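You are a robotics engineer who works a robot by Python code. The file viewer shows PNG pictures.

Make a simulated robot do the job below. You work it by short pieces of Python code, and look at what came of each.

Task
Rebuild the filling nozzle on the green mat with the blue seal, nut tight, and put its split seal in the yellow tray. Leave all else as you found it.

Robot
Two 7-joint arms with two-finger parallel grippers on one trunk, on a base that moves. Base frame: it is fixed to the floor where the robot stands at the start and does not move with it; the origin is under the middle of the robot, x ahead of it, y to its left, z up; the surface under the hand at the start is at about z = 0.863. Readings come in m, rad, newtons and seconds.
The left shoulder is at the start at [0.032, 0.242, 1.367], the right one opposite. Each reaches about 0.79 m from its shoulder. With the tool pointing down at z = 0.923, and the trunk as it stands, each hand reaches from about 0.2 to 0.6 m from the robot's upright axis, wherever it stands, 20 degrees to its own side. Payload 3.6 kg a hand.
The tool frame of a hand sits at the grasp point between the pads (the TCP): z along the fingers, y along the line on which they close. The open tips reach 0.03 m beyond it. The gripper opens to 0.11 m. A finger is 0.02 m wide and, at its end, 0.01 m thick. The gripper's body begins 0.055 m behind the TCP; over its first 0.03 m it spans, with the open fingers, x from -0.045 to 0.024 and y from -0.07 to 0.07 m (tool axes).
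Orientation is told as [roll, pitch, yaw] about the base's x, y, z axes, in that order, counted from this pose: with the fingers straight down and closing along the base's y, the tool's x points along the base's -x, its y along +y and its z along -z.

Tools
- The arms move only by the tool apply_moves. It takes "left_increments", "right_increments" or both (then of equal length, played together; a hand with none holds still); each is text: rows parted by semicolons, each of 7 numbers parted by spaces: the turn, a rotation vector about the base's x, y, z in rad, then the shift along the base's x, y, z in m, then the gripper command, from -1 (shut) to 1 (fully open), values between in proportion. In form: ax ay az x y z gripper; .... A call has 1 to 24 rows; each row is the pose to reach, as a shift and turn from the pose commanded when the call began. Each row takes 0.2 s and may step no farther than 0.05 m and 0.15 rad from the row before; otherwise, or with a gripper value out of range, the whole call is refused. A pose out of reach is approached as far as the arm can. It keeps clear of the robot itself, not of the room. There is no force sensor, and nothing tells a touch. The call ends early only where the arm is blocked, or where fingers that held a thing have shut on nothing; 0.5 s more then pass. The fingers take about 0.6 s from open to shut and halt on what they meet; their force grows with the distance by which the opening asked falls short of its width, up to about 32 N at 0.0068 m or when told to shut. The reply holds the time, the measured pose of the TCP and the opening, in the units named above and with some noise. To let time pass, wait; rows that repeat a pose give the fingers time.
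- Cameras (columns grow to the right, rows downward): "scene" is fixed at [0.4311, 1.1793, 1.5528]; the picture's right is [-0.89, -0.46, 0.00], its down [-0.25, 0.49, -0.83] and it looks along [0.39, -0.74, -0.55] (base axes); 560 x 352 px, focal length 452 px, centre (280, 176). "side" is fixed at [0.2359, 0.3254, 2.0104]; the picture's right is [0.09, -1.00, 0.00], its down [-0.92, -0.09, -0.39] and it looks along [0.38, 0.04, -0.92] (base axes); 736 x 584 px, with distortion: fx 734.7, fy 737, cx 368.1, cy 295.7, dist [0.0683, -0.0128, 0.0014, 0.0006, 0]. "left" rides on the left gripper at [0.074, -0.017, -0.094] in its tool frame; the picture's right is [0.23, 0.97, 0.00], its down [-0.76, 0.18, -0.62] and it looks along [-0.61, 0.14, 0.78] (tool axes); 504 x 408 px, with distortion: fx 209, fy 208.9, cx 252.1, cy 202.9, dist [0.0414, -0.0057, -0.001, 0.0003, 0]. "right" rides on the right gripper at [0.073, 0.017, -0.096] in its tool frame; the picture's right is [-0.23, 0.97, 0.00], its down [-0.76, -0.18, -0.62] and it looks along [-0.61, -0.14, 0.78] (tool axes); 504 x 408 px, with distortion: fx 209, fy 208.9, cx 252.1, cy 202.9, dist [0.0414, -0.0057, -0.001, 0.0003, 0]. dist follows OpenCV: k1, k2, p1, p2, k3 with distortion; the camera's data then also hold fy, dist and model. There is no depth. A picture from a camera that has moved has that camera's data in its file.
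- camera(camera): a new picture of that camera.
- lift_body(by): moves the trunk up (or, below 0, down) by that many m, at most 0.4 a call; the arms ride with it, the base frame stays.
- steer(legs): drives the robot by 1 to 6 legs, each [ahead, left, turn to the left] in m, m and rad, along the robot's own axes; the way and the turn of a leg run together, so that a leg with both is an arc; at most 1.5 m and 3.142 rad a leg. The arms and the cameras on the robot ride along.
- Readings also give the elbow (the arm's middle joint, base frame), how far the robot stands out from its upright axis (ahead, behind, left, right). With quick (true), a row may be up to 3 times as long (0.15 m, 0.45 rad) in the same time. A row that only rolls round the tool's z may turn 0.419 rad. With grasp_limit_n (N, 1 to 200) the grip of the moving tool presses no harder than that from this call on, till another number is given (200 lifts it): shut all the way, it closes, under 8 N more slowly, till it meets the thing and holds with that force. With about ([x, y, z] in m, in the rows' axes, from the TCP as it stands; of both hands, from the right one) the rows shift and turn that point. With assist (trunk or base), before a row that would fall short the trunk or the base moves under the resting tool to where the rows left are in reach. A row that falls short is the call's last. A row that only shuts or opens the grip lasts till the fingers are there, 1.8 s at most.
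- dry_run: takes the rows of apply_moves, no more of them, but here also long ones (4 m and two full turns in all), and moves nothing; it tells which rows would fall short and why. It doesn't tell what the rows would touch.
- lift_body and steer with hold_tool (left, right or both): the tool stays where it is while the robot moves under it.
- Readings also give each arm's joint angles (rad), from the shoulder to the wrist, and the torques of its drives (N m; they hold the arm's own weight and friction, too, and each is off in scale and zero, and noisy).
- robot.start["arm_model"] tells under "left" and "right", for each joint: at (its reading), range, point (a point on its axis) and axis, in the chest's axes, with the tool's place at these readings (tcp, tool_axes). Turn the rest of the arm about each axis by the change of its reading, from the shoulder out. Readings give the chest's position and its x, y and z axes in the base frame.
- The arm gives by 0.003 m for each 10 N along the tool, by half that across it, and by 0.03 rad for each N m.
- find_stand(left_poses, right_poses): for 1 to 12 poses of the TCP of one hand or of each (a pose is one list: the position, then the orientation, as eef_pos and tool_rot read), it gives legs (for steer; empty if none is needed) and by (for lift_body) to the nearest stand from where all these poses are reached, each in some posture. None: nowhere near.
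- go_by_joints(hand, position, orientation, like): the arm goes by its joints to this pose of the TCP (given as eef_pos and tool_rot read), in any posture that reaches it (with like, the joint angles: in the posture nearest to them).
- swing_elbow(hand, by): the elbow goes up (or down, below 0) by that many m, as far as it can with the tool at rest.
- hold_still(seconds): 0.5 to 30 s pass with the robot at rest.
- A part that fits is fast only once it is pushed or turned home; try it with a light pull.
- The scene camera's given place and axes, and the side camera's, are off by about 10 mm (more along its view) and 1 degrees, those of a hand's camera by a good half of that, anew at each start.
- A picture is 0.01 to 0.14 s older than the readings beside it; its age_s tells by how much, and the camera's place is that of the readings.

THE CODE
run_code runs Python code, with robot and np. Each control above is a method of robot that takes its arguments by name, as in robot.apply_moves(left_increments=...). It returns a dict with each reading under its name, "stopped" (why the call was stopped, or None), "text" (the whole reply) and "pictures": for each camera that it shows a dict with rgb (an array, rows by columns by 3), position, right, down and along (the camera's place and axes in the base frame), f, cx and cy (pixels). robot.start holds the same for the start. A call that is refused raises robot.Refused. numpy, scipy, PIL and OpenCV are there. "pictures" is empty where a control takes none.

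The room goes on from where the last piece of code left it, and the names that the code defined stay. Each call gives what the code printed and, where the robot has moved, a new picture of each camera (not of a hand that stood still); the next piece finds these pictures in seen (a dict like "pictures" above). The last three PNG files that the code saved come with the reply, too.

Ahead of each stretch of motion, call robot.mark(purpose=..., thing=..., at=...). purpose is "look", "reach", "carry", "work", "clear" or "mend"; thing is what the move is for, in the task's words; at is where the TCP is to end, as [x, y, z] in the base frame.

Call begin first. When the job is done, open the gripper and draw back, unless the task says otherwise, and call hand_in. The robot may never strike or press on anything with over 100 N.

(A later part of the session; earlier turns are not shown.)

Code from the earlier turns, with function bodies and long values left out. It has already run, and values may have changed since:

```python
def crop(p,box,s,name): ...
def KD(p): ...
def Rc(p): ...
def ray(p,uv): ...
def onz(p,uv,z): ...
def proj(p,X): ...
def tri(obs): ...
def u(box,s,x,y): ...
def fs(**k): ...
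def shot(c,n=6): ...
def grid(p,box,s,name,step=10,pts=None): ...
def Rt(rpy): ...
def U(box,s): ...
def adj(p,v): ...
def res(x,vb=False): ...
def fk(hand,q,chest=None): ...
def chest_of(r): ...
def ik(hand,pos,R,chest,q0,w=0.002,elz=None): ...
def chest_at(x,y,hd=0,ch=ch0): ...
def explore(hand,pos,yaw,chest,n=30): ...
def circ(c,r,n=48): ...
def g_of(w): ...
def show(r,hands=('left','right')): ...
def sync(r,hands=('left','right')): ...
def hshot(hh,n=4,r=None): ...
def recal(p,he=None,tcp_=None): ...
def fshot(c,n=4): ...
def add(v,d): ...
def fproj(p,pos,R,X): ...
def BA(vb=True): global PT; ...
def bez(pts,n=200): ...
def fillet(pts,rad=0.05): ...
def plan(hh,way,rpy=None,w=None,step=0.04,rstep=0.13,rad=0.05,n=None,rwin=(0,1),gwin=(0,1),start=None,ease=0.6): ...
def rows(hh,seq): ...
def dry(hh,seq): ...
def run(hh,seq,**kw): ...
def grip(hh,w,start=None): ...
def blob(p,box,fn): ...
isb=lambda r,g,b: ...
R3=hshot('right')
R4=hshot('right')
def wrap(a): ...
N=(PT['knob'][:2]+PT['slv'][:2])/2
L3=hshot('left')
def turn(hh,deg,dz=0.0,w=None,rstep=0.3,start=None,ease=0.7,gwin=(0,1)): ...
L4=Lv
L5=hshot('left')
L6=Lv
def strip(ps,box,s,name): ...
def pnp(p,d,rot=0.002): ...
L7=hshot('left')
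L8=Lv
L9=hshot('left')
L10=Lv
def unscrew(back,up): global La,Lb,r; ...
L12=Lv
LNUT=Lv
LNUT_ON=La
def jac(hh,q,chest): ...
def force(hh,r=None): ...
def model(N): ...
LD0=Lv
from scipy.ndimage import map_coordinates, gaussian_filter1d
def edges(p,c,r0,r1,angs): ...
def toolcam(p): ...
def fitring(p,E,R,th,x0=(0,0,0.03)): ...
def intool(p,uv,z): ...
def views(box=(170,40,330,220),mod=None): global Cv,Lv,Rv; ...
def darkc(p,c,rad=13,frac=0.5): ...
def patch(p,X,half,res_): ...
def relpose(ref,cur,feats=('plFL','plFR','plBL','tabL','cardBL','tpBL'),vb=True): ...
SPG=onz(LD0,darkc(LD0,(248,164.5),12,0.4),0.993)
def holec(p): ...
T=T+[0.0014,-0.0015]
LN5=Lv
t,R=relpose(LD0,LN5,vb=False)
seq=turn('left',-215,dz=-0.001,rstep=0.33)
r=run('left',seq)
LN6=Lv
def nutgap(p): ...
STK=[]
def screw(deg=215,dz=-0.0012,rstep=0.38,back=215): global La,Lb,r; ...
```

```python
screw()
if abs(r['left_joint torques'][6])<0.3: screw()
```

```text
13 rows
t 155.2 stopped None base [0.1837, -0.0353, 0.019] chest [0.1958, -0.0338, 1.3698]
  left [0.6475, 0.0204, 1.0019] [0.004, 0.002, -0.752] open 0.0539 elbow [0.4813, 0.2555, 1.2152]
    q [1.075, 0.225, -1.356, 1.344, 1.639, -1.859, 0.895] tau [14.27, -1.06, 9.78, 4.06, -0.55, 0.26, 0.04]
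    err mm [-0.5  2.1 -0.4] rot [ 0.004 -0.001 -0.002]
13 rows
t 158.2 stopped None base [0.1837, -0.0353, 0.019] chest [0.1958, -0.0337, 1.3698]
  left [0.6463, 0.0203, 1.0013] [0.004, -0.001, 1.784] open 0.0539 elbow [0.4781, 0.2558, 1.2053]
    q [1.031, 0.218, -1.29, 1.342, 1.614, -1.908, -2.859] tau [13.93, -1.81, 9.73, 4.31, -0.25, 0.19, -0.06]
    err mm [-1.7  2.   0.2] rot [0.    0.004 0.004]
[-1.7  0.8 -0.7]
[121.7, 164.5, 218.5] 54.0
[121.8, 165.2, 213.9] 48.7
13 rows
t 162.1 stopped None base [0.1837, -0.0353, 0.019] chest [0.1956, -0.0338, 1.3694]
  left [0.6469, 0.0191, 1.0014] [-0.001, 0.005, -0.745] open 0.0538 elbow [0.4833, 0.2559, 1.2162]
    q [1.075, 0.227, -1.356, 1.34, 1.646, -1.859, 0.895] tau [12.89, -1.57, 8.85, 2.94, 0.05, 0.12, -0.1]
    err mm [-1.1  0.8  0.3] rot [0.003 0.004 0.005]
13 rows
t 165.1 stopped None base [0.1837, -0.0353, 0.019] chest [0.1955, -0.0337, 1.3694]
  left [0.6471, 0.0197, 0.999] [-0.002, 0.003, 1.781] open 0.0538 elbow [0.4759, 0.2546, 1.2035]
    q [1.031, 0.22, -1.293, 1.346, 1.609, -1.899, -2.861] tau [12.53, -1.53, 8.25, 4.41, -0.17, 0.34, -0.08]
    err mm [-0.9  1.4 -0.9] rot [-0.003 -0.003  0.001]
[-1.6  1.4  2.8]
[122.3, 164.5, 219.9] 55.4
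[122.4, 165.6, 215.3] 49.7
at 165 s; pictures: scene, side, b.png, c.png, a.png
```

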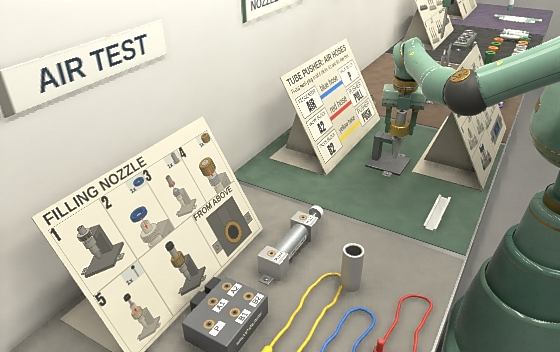

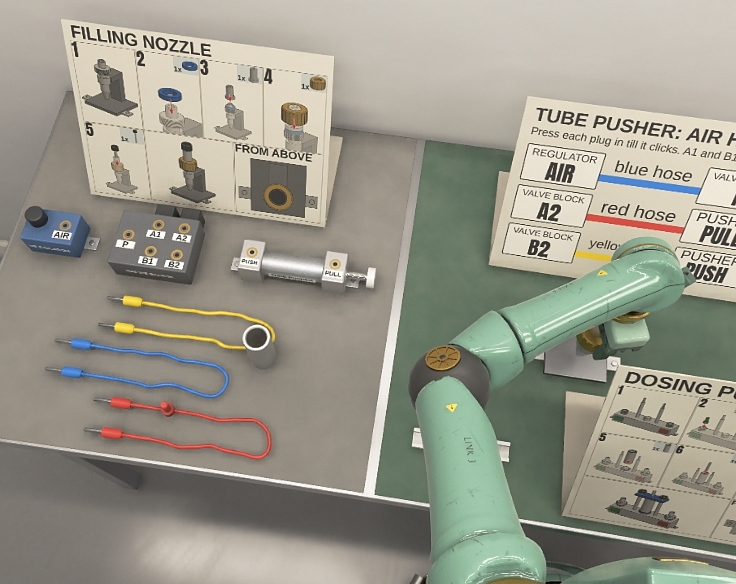

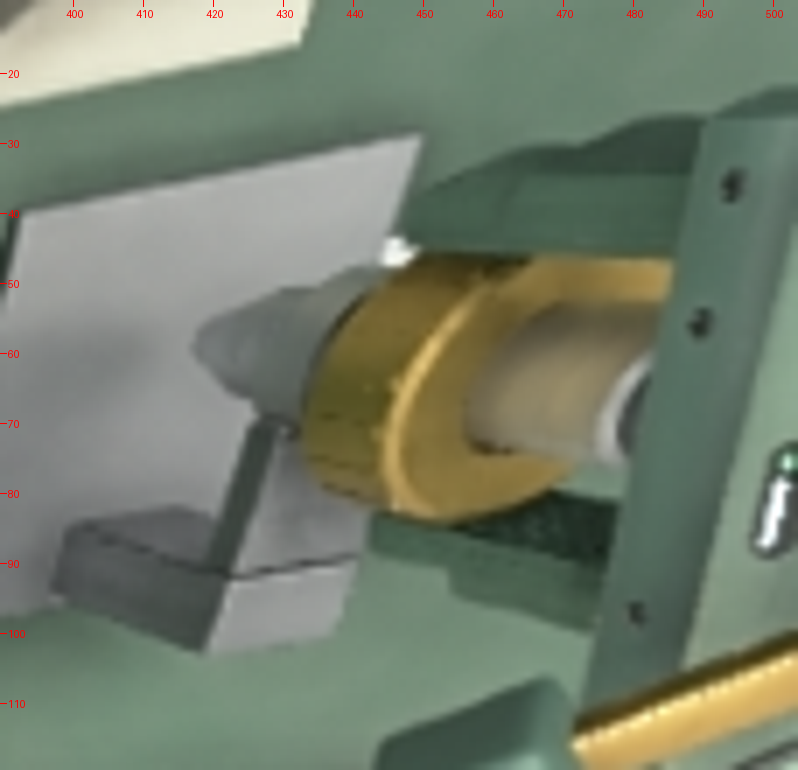

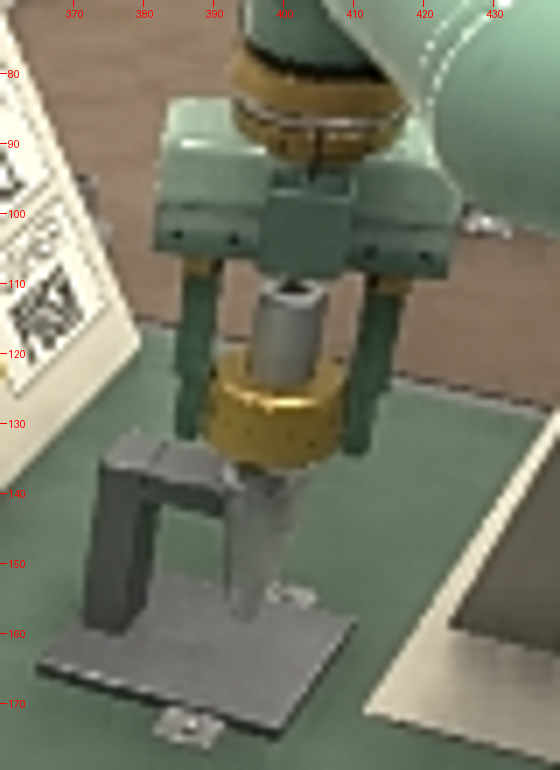

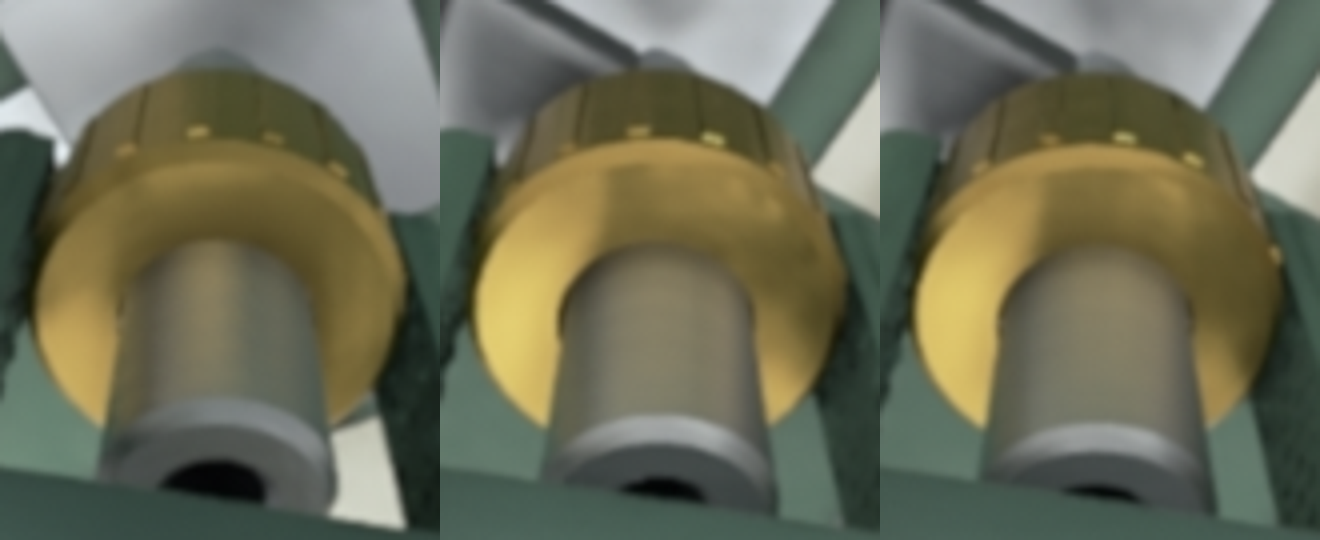

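```python
screw(deg=175,dz=-0.001,rstep=0.3)
if abs(r['left_joint torques'][6])<0.3:
    r=run('left',turn('left',-40,dz=-0.0002,rstep=0.18,ease=0.3)); views(); Lb=Lv; strip([La,Lb,L3],(195,105,305,240),4,'a.png'); print(nutgap(Lb))
```

```text
13 rows
t 169.0 stopped None base [0.1837, -0.0352, 0.019] chest [0.1963, -0.0336, 1.3701]
  left [0.6471, 0.0198, 0.9987] [0.002, 0.003, -0.748] open 0.0532 elbow [0.4817, 0.2543, 1.2159]
    q [1.063, 0.223, -1.344, 1.342, 1.63, -1.866, 0.892] tau [12.84, -2.63, 8.35, 4.73, 0.25, 0.24, 0.11]
    err mm [-0.9  1.5 -1.2] rot [0.004 0.001 0.002]
14 rows
t 172.2 stopped None base [0.1837, -0.0353, 0.019] chest [0.1957, -0.0337, 1.3701]
  left [0.6474, 0.0197, 0.9989] [0.001, 0.001, 2.477] open 0.0532 elbow [0.475, 0.2536, 1.2062]
    q [1.031, 0.218, -1.299, 1.34, 1.607, -1.894, -2.168] tau [14.26, -2.02, 9.05, 4.52, -0.48, 0.19, -0.01]
    err mm [-0.6  1.4  0. ] rot [-0.001 -0.    -0.001]
[-2.9  1.1 -0. ]
[122.1, 164.5, 222.2] 57.7
[120.2, 165.2, 217.5] 52.3
5 rows
t 173.5 stopped None base [0.1837, -0.0353, 0.019] chest [0.1957, -0.0337, 1.3701]
  left [0.6475, 0.0197, 0.9987] [0.0, -0.001, 1.78] open 0.0532 elbow [0.476, 0.2519, 1.2071]
    q [1.028, 0.216, -1.292, 1.339, 1.604, -1.901, -2.868] tau [14.09, -1.69, 9.22, 5.4, -0.64, 0.31, -0.03]
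    err mm [-0.5  1.4  0. ] rot [ 0.001  0.    -0.   ]
(np.float64(122.0), np.float64(165.3), np.float64(217.8))
at 173 s; pictures: scene, side, b.png, c.png, a.png
```

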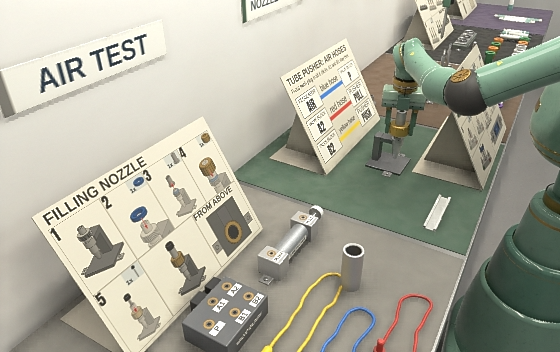

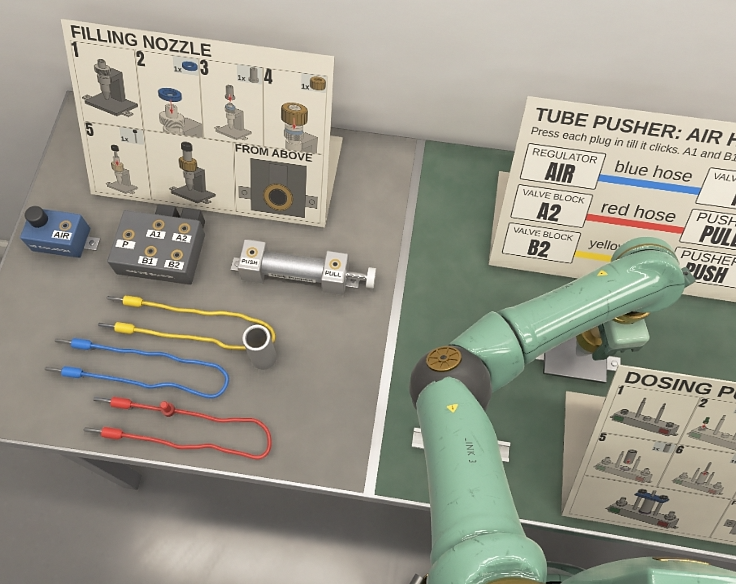

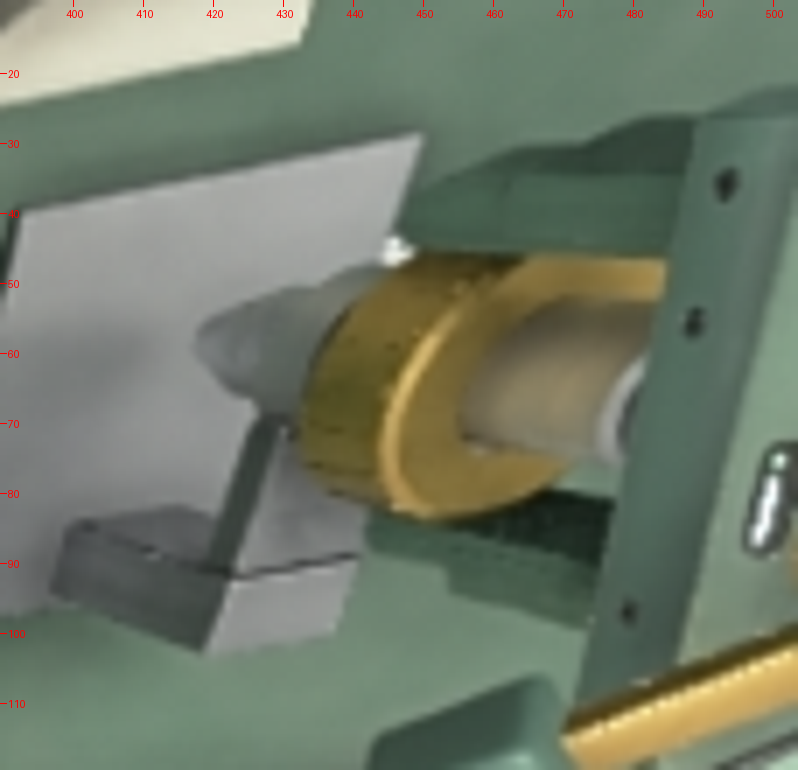

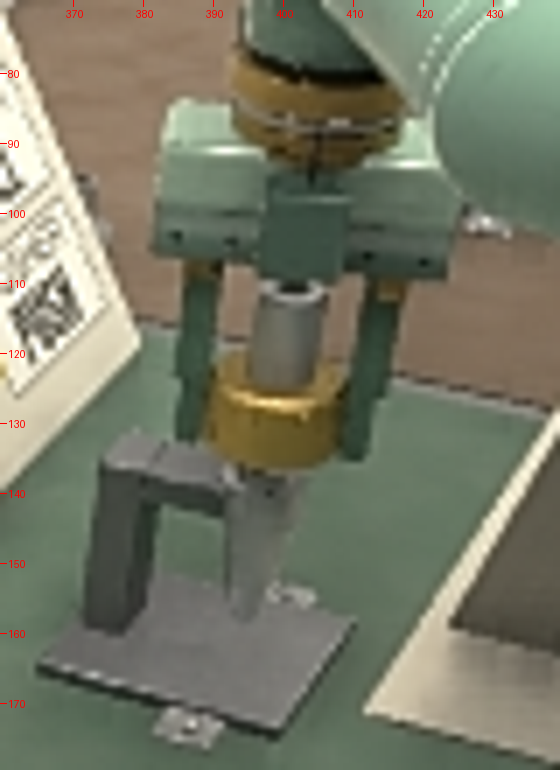

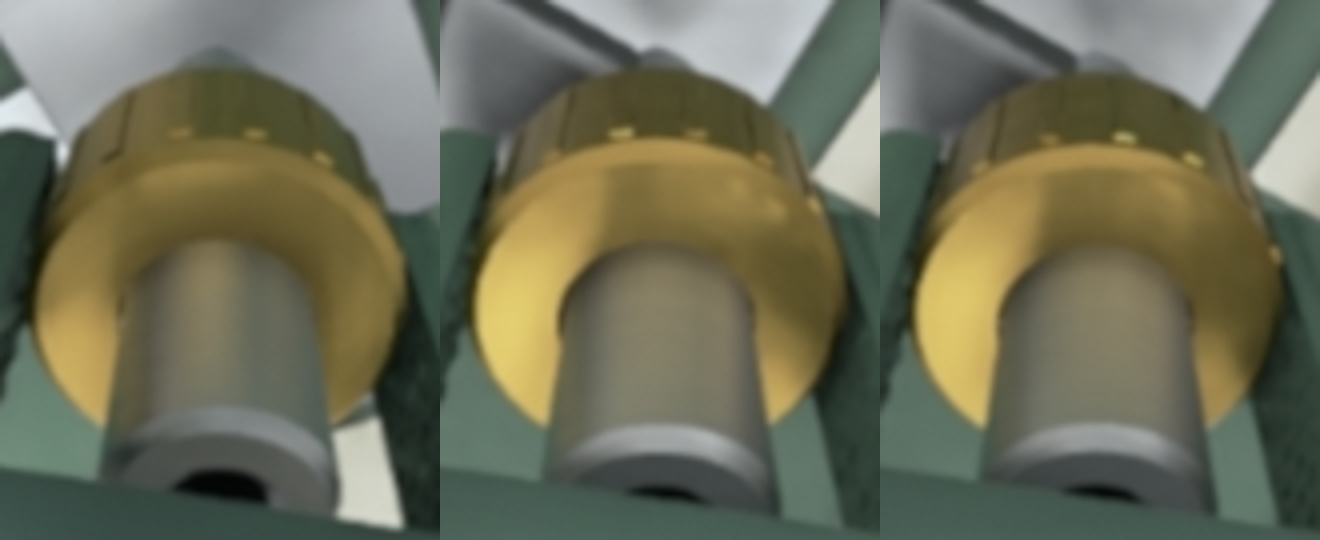

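```python
seq=grip('left',0.068); seq+=turn('left',180,rstep=0.41,start=seq[-1],ease=0.3); seq+=grip('left',0,seq[-1])
r=run('left',seq); La=hshot('left'); ims=[La]; done=0
while done<180:
    r=run('left',turn('left',-30,dz=-0.00015,rstep=0.18,ease=0)); done+=30; ims.append(hshot('left'))
    if abs(r['left_joint torques'][6])>0.25: break
print(done); strip(ims,(195,105,305,240),min(4,14/len(ims)),'a.png')
```

```text
11 rows
t 177.0 stopped None base [0.1837, -0.0353, 0.019] chest [0.1986, -0.0331, 1.3681]
  left [0.6474, 0.02, 0.999] [0.0, 0.006, -1.357] open 0.0532 elbow [0.4822, 0.2536, 1.2098]
    q [1.054, 0.222, -1.33, 1.34, 1.627, -1.88, 0.286] tau [13.88, -1.65, 9.06, 3.93, -0.13, 0.07, -0.06]
    err mm [-0.6  1.7  0.3] rot [0.006 0.001 0.004]
3 rows
t 178.1 stopped None base [0.1838, -0.0352, 0.019] chest [0.1985, -0.0329, 1.3682]
  left [0.6476, 0.0201, 0.999] [0.001, 0.006, -1.865] open 0.0541 elbow [0.4783, 0.2562, 1.2097]
    q [1.049, 0.22, -1.321, 1.342, 1.62, -1.887, -0.222] tau [12.43, -2.58, 7.13, 4.88, 0.35, 0.08, -0.59]
    err mm [-0.4  1.8  0.5] rot [ 0.005 -0.003  0.02 ]
30
at 178 s; pictures: scene, left, side, a.png
```

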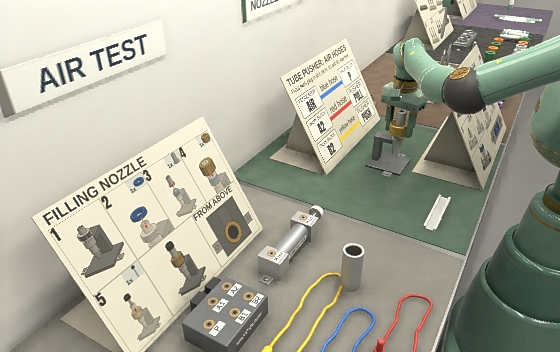

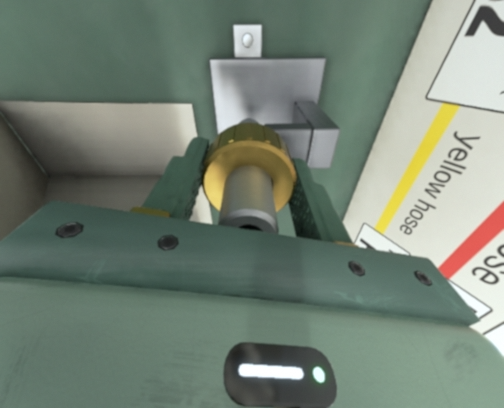

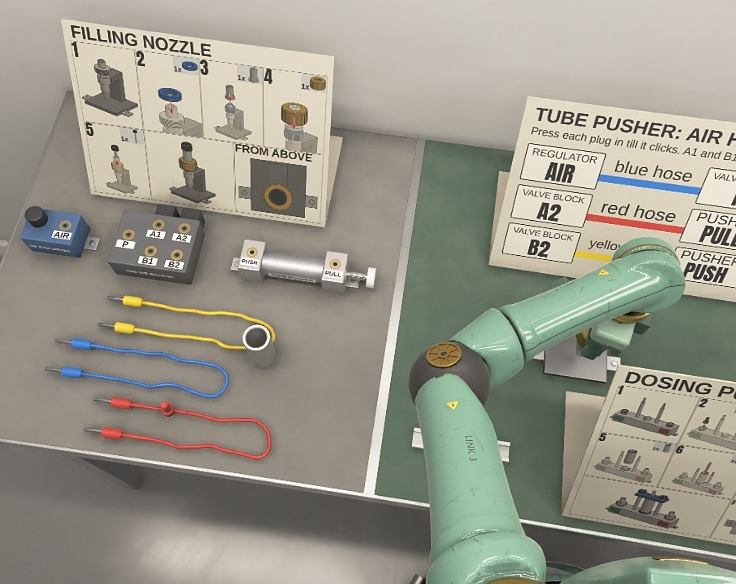

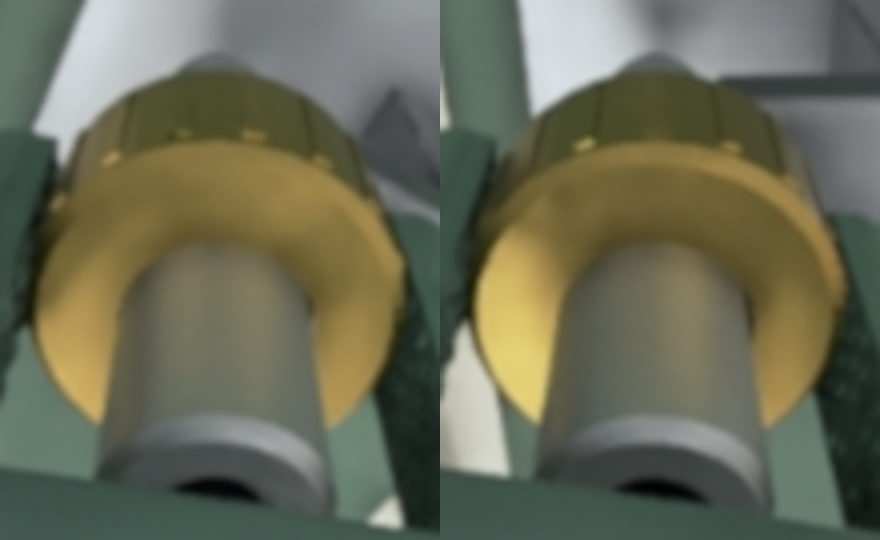

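```python
Ra=hshot('right',8); Sa=fshot('side')
r=run('left',turn('left',-21,rstep=0.13,ease=0)); ims.append(hshot('left'))
Rb=hshot('right',8)
strip(ims,(195,105,305,180),4.5,'a.png'); strip([Ra,Rb],(420,35,490,95),10,'b.png')
```

```text
3 rows
t 179.1 stopped None base [0.1837, -0.0353, 0.019] chest [0.1977, -0.0322, 1.368]
  left [0.6453, 0.0196, 0.9973] [0.002, 0.006, -2.221] open 0.0532 elbow [0.4811, 0.2559, 1.2069]
    q [1.045, 0.218, -1.318, 1.34, 1.614, -1.887, -0.578] tau [13.44, -1.7, 8.09, 3.97, -0.9, -0.46, -1.15]
    err mm [-2.7  1.3 -1.2] rot [ 0.003 -0.005  0.03 ]
at 179 s; pictures: scene, left, side, a.png, b.png
```

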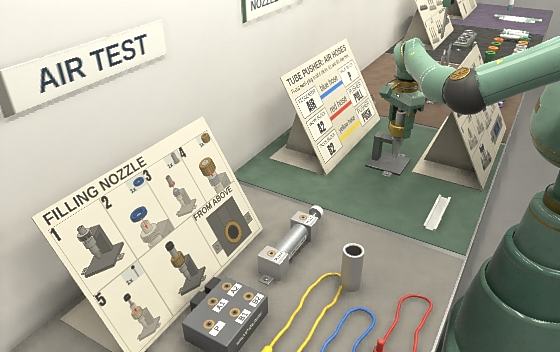

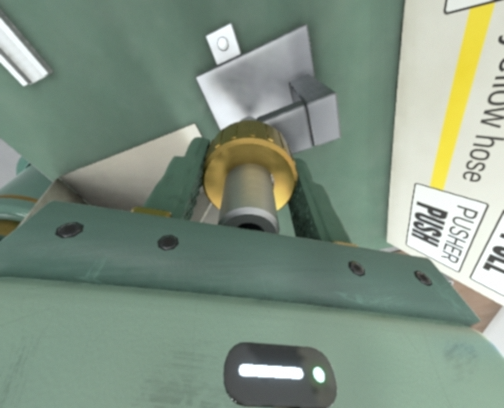

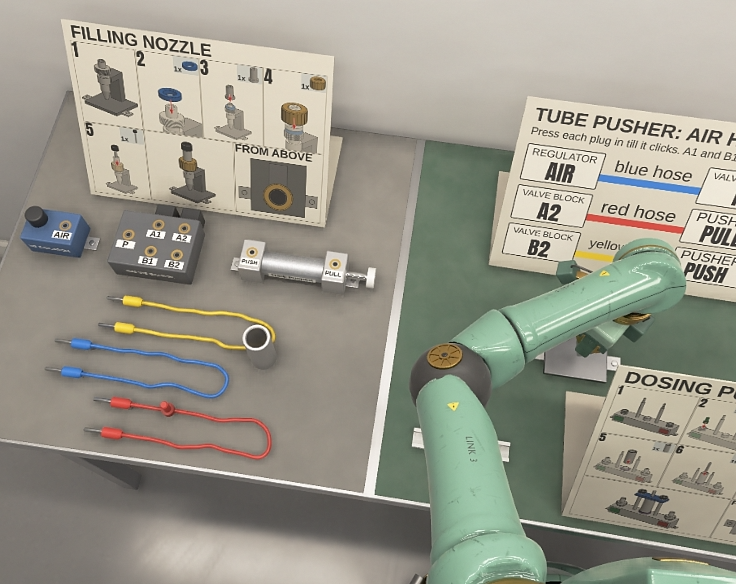

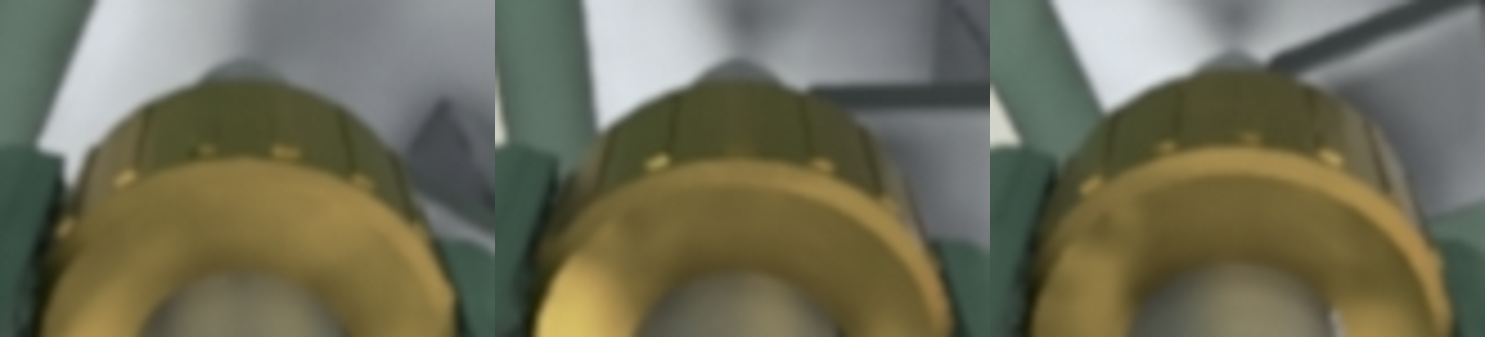

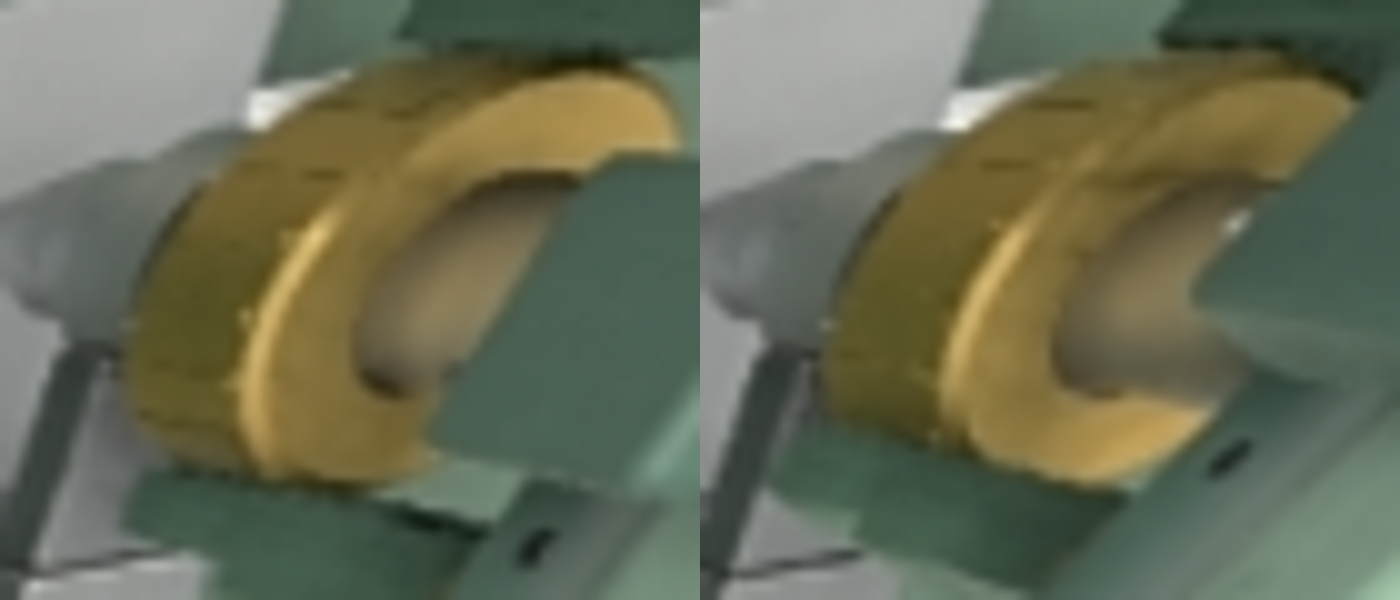

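```python
LP=[0.51,0.26,1.12]
robot.mark(purpose='clear',thing='nozzle nut',at=LP)
seq=grip('left',0.08); seq+=plan('left',[[*T,1.105],[0.63,0.16,1.12],LP],start=seq[-1],w=0.11,gwin=(0.55,1),step=0.045,rad=0.035)
r=run('left',seq)
Rc_=hshot('right',6); strip([Rb,Rc_],(420,35,504,95),8,'c.png')
TN=np.array([0.6474,0.0197])
robot.mark(purpose='carry',thing='nozzle needle',at=[*TN,1.06])
seq=plan('right',[[*TN,1.265],[*TN,1.175]],[0,0,-0.3],step=0.045,rad=0.07,ease=0.8,rwin=(0,0.7)); dry('right',seq+plan('right',[*TN,1.055],start=seq[-1]))
r=run('right',seq); print(force('right'))
RN1=hshot('right'); strip([R4,RN1],(215,75,295,220),7,'a.png')
Lv=hshot('left'); grid(Lv,(250,100,504,320),4,'b.png',10)
```

```text
13 rows
t 182.4 stopped None base [0.1837, -0.0353, 0.018] chest [0.198, -0.0336, 1.369]
  left [0.5088, 0.2605, 1.1204] [0.004, 0.003, -2.251] open 0.1101 elbow [0.3315, 0.4912, 1.3039]
    q [1.047, 1.194, -1.159, 2.283, 1.99, -1.969, -0.579] tau [7.52, 2.13, 8.1, 1.44, 0.04, -0.04, 0.06]
    err mm [-1.2  0.5  0.4] rot [-0.    -0.005  0.   ]
every row is in reach
13 rows
t 185.6 stopped None base [0.1837, -0.0353, 0.019] chest [0.1978, -0.0333, 1.3691]
  right [0.6478, 0.02, 1.1762] [0.0, 0.003, -0.3] open 0.0323 elbow [0.5335, -0.2452, 1.3717]
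    q [1.606, 0.023, -1.581, 1.269, -2.173, 1.895, -2.185] tau [16.19, 0.74, 5.56, 0.64, 0.04, 0.04, -0.06]
    err mm [0.4 0.3 1.2] rot [ 0.001  0.003 -0.   ]
[ 0.  -0.2 -0.7]
at 186 s; pictures: scene, right, left, side, c.png, a.png, b.png
```

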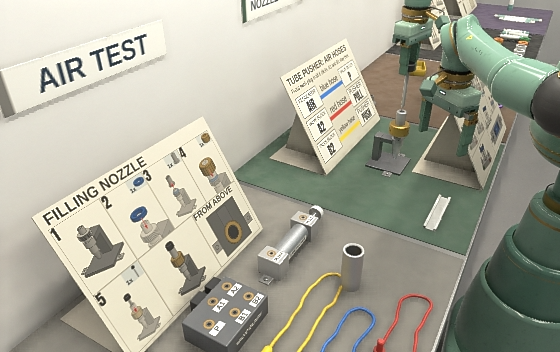

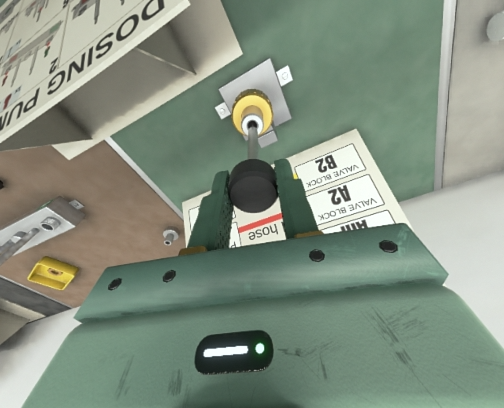

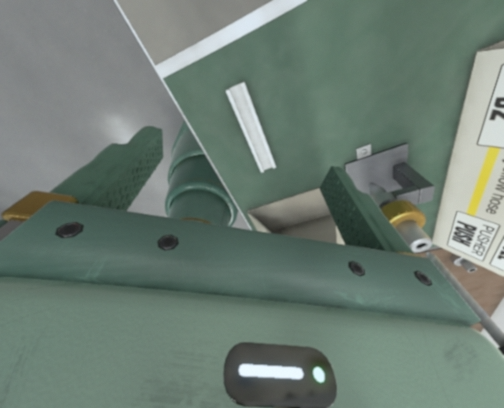

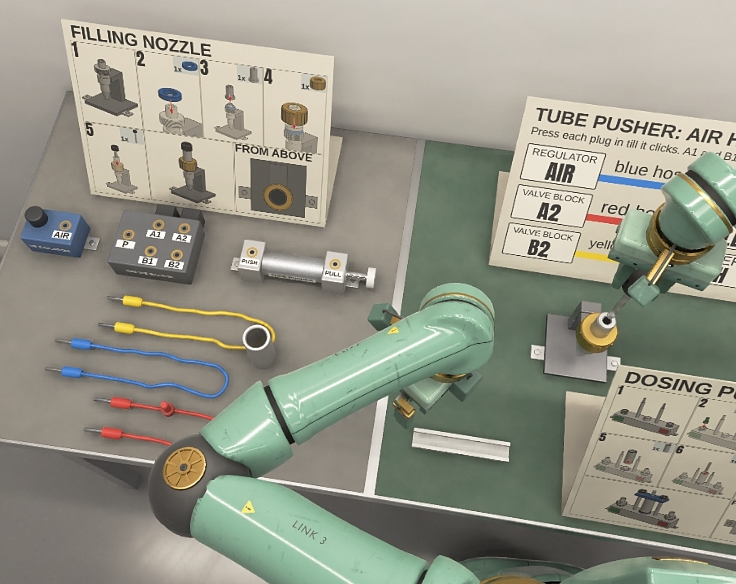

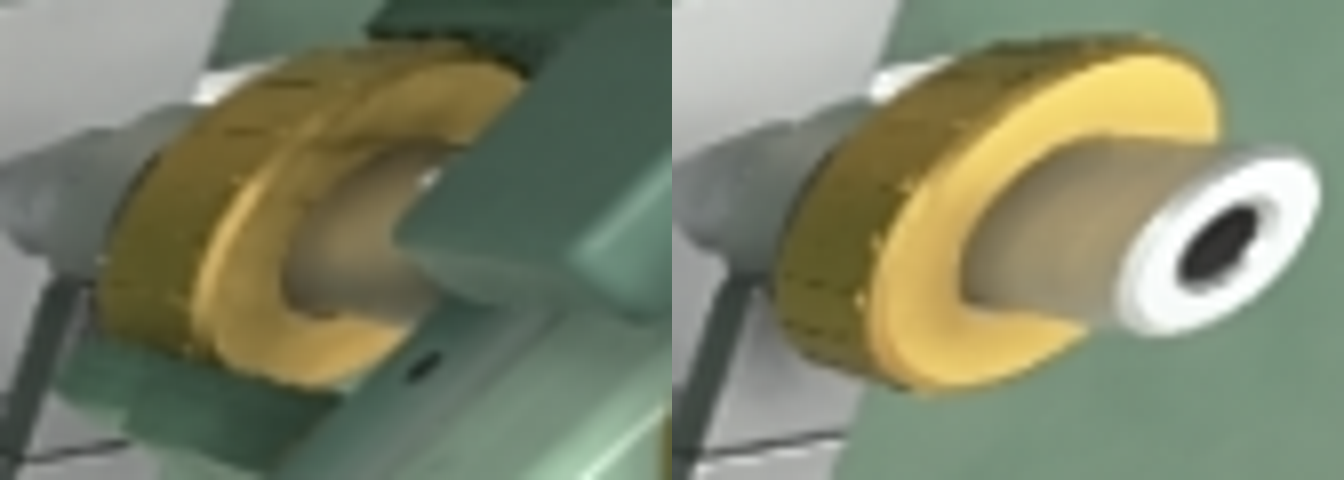

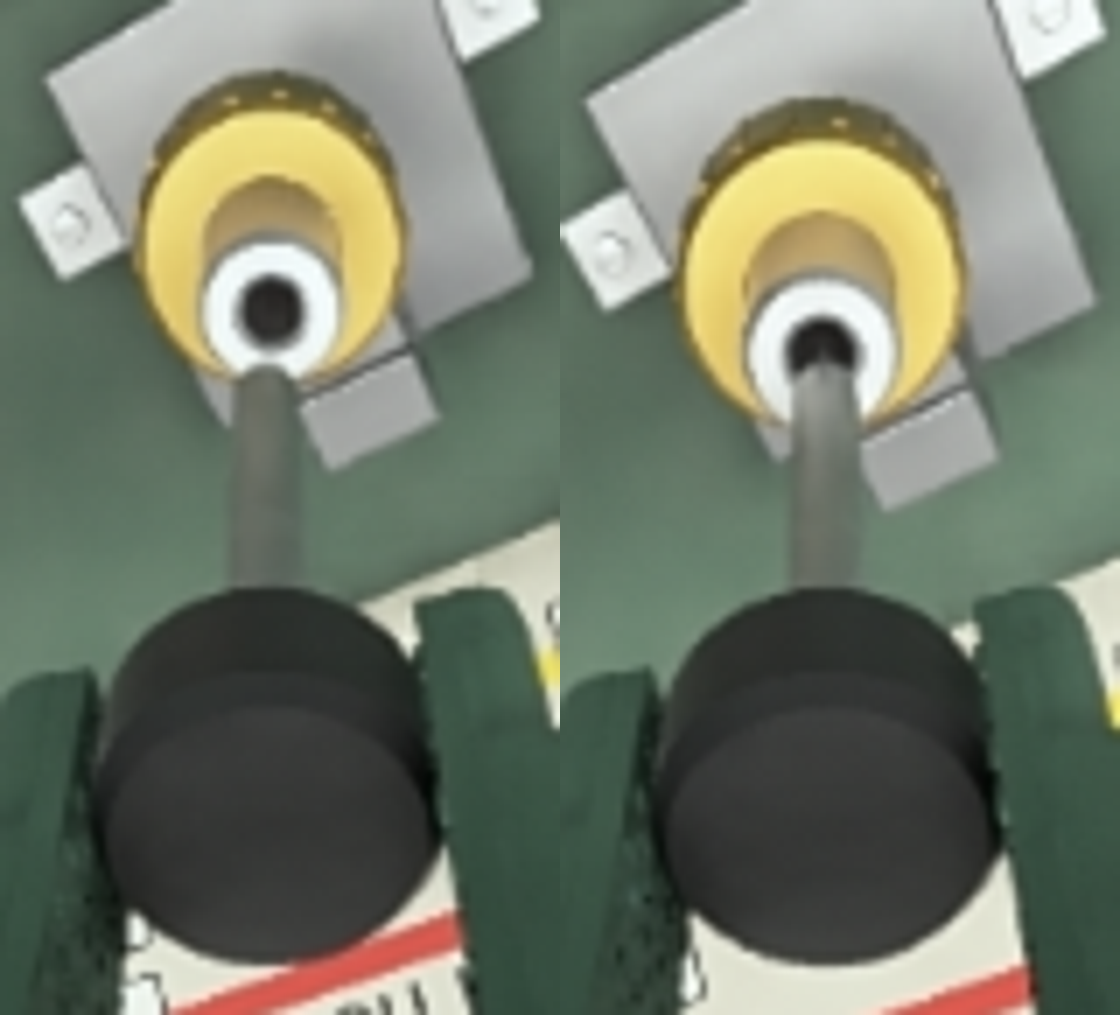

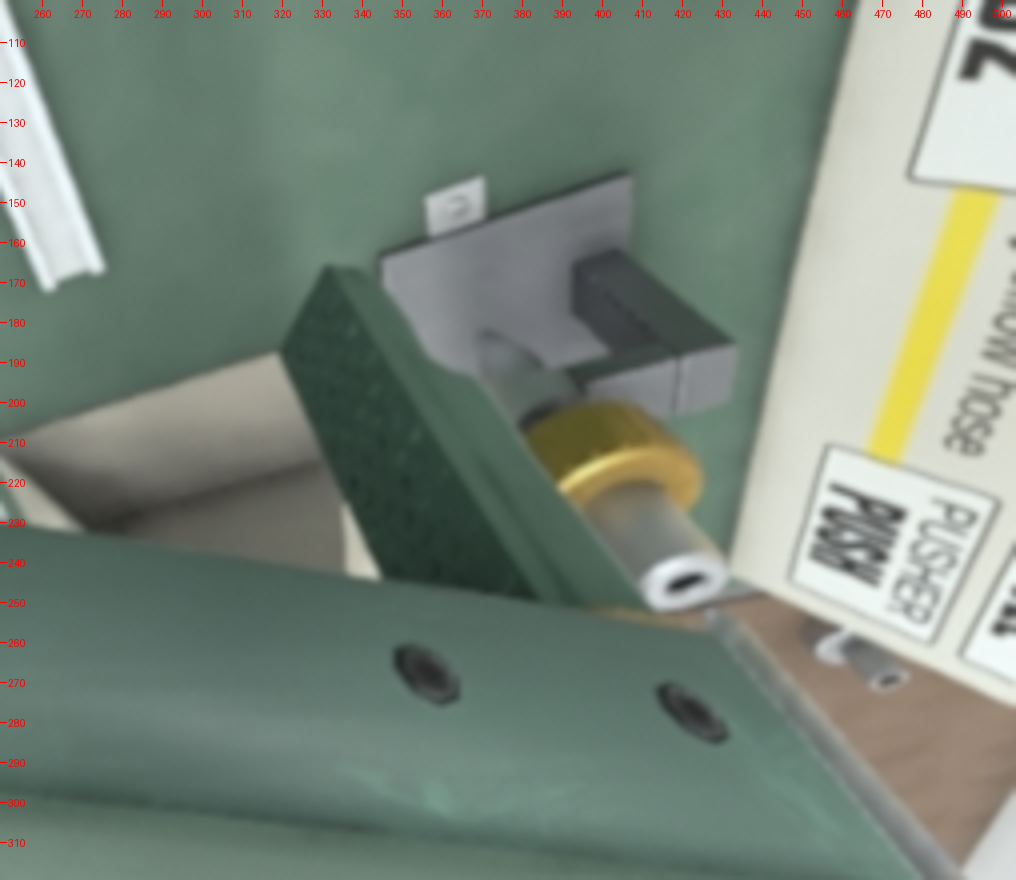

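```python
Cv=fshot('scene',8); Sv=fshot('side',8)
k=U((250,100),4)
bore=onz(RN1,(215+261/7-0.5,75+352/7-0.5),1.0327); print('bore by right',bore)
tipR=(215+265/7-0.5,75+357/7-0.5)
print('tip',tri([(RN1,tipR),(Lv,k(708,611))]),'bore',tri([(RN1,(215+261/7-0.5,75+352/7-0.5)),(Lv,k(684,581))]))
t,R=RN1['tcp']; print('tip by tool axis',t+R@intool(RN1,tipR,0.132),intool(RN1,tipR,0.132))
ax=[[*bore[:2],z] for z in np.arange(1.0327,1.14,0.01)]
grid(Cv,(385,65,420,125),16,'a.png',10,proj(Cv,ax)); grid(Sv,(590,285,650,335),16,'b.png',10,proj(Sv,ax)); grid(Lv,(400,225,480,320),10,'c.png',10,proj(Lv,ax))
```

```text
bore by right [0.6463 0.0195 1.0327]
tip (array([0.6445, 0.0217, 1.0443]), [0.0004, 0.0004]) bore (array([0.6465, 0.0191, 1.0307]), [0.0004, 0.0004])
tip by tool axis [0.6441 0.0216 1.0442] [0.0036 0.0004 0.132 ]
at 186 s; pictures: a.png, b.png, c.png
```

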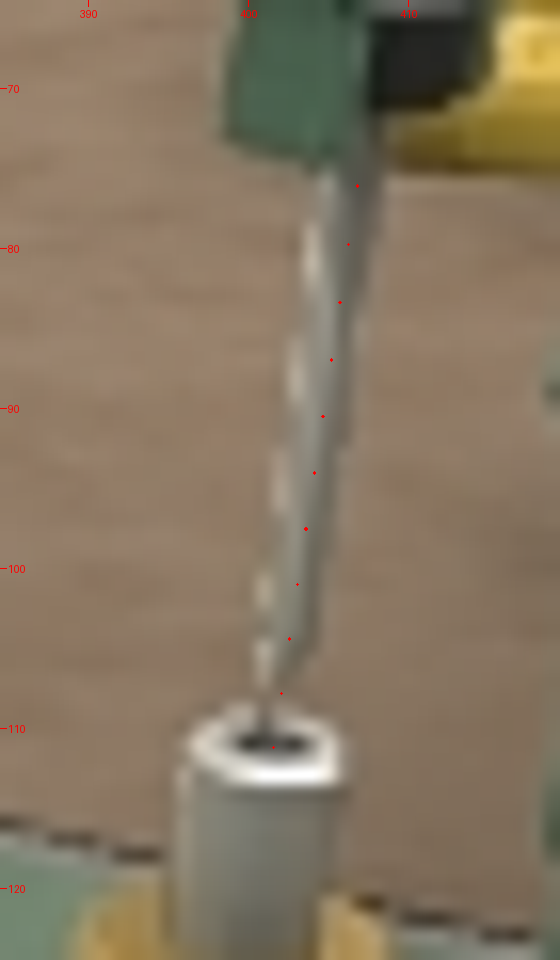

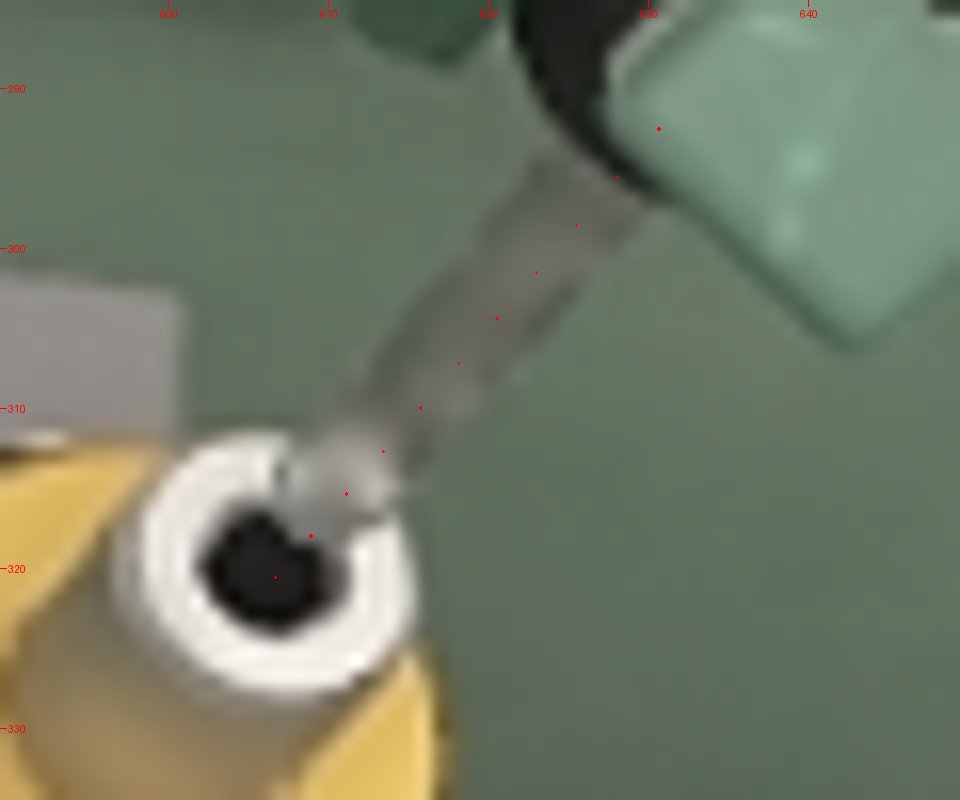

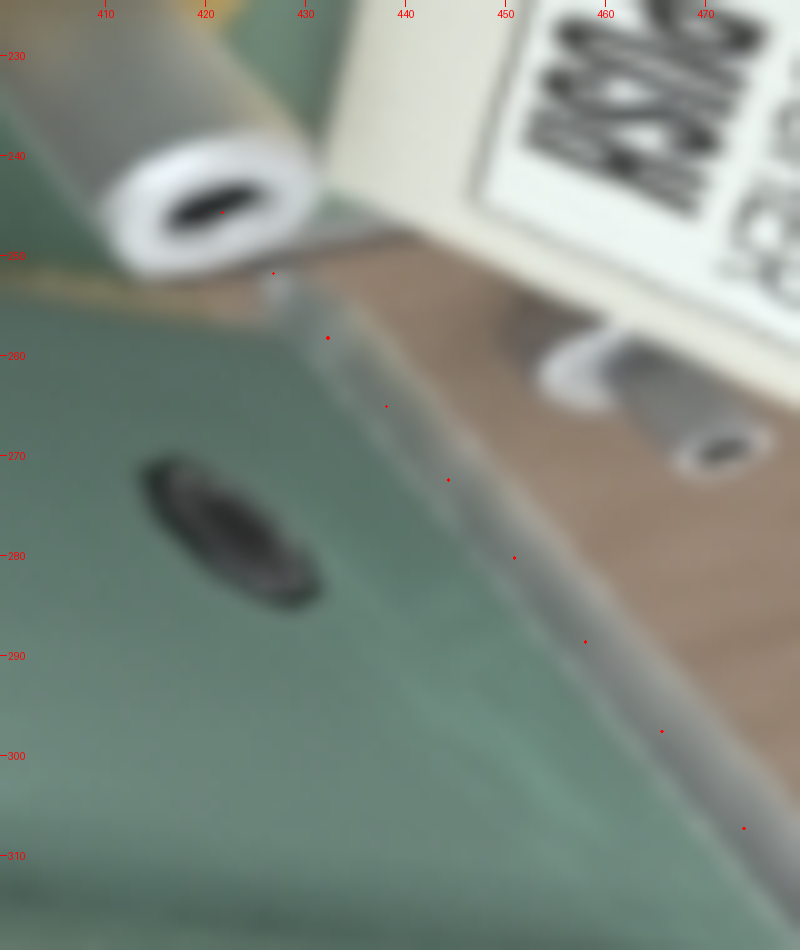

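```python
TN=TN+[-0.0005,-0.0005]
r=run('right',plan('right',[[*TN,1.17],[*TN,1.148]],step=0.007,ease=0,rad=0.002)); F=force('right'); print(F)
if F[2]<6:
    r=run('right',plan('right',[*TN,1.11],step=0.01,ease=0)); F=force('right'); print(F)
if F[2]<6:
    r=run('right',plan('right',[*TN,1.064],step=0.013,ease=0.3)); F=force('right'); print(F)
RN2=hshot('right'); strip([R3,RN2],(205,95,305,220),6,'a.png')
Lv=hshot('left'); grid(Lv,(340,150,480,300),6,'b.png',10)
```

```text
4 rows
t 187.5 stopped None base [0.1837, -0.0353, 0.019] chest [0.1982, -0.0331, 1.3694]
  right [0.6454, 0.0192, 1.1492] [0.003, -0.003, -0.299] open 0.0323 elbow [0.5332, -0.2457, 1.3492]
    q [1.541, 0.028, -1.578, 1.286, -2.229, 1.868, -2.159] tau [15.68, -0.17, 5.99, 0.54, 0.66, 0.66, -0.15]
    err mm [-1.5  0.   1.2] rot [ 0.002 -0.004  0.001]
[ 3.2  1.  -2. ]
4 rows
t 188.7 stopped None base [0.1837, -0.0353, 0.019] chest [0.1982, -0.0331, 1.3694]
  right [0.6455, 0.0194, 1.1115] [0.004, -0.003, -0.299] open 0.0323 elbow [0.531, -0.2461, 1.3278]
    q [1.475, 0.024, -1.606, 1.264, -2.25, 1.799, -2.138] tau [14.29, -0.43, 5.36, 1.45, 0.69, 0.91, -0.05]
    err mm [-1.4  0.2  1.5] rot [ 0.003 -0.004  0.001]
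[ 4.   1.8 -0.2]
4 rows
t 189.7 stopped None base [0.1837, -0.0353, 0.019] chest [0.1982, -0.033, 1.3701]
  right [0.6477, 0.0199, 1.0637] [0.004, 0.002, -0.303] open 0.0323 elbow [0.5252, -0.2413, 1.3008]
    q [1.391, 0.003, -1.639, 1.199, -2.269, 1.714, -2.131] tau [15.44, -0.3, 5.17, 1.66, 0.19, 0.5, -0.06]
    err mm [ 0.8  0.7 -0.3] rot [ 0.004  0.001 -0.003]
[ 1.6  1.4 -1.1]
at 190 s; pictures: scene, right, side, a.png, b.png
```

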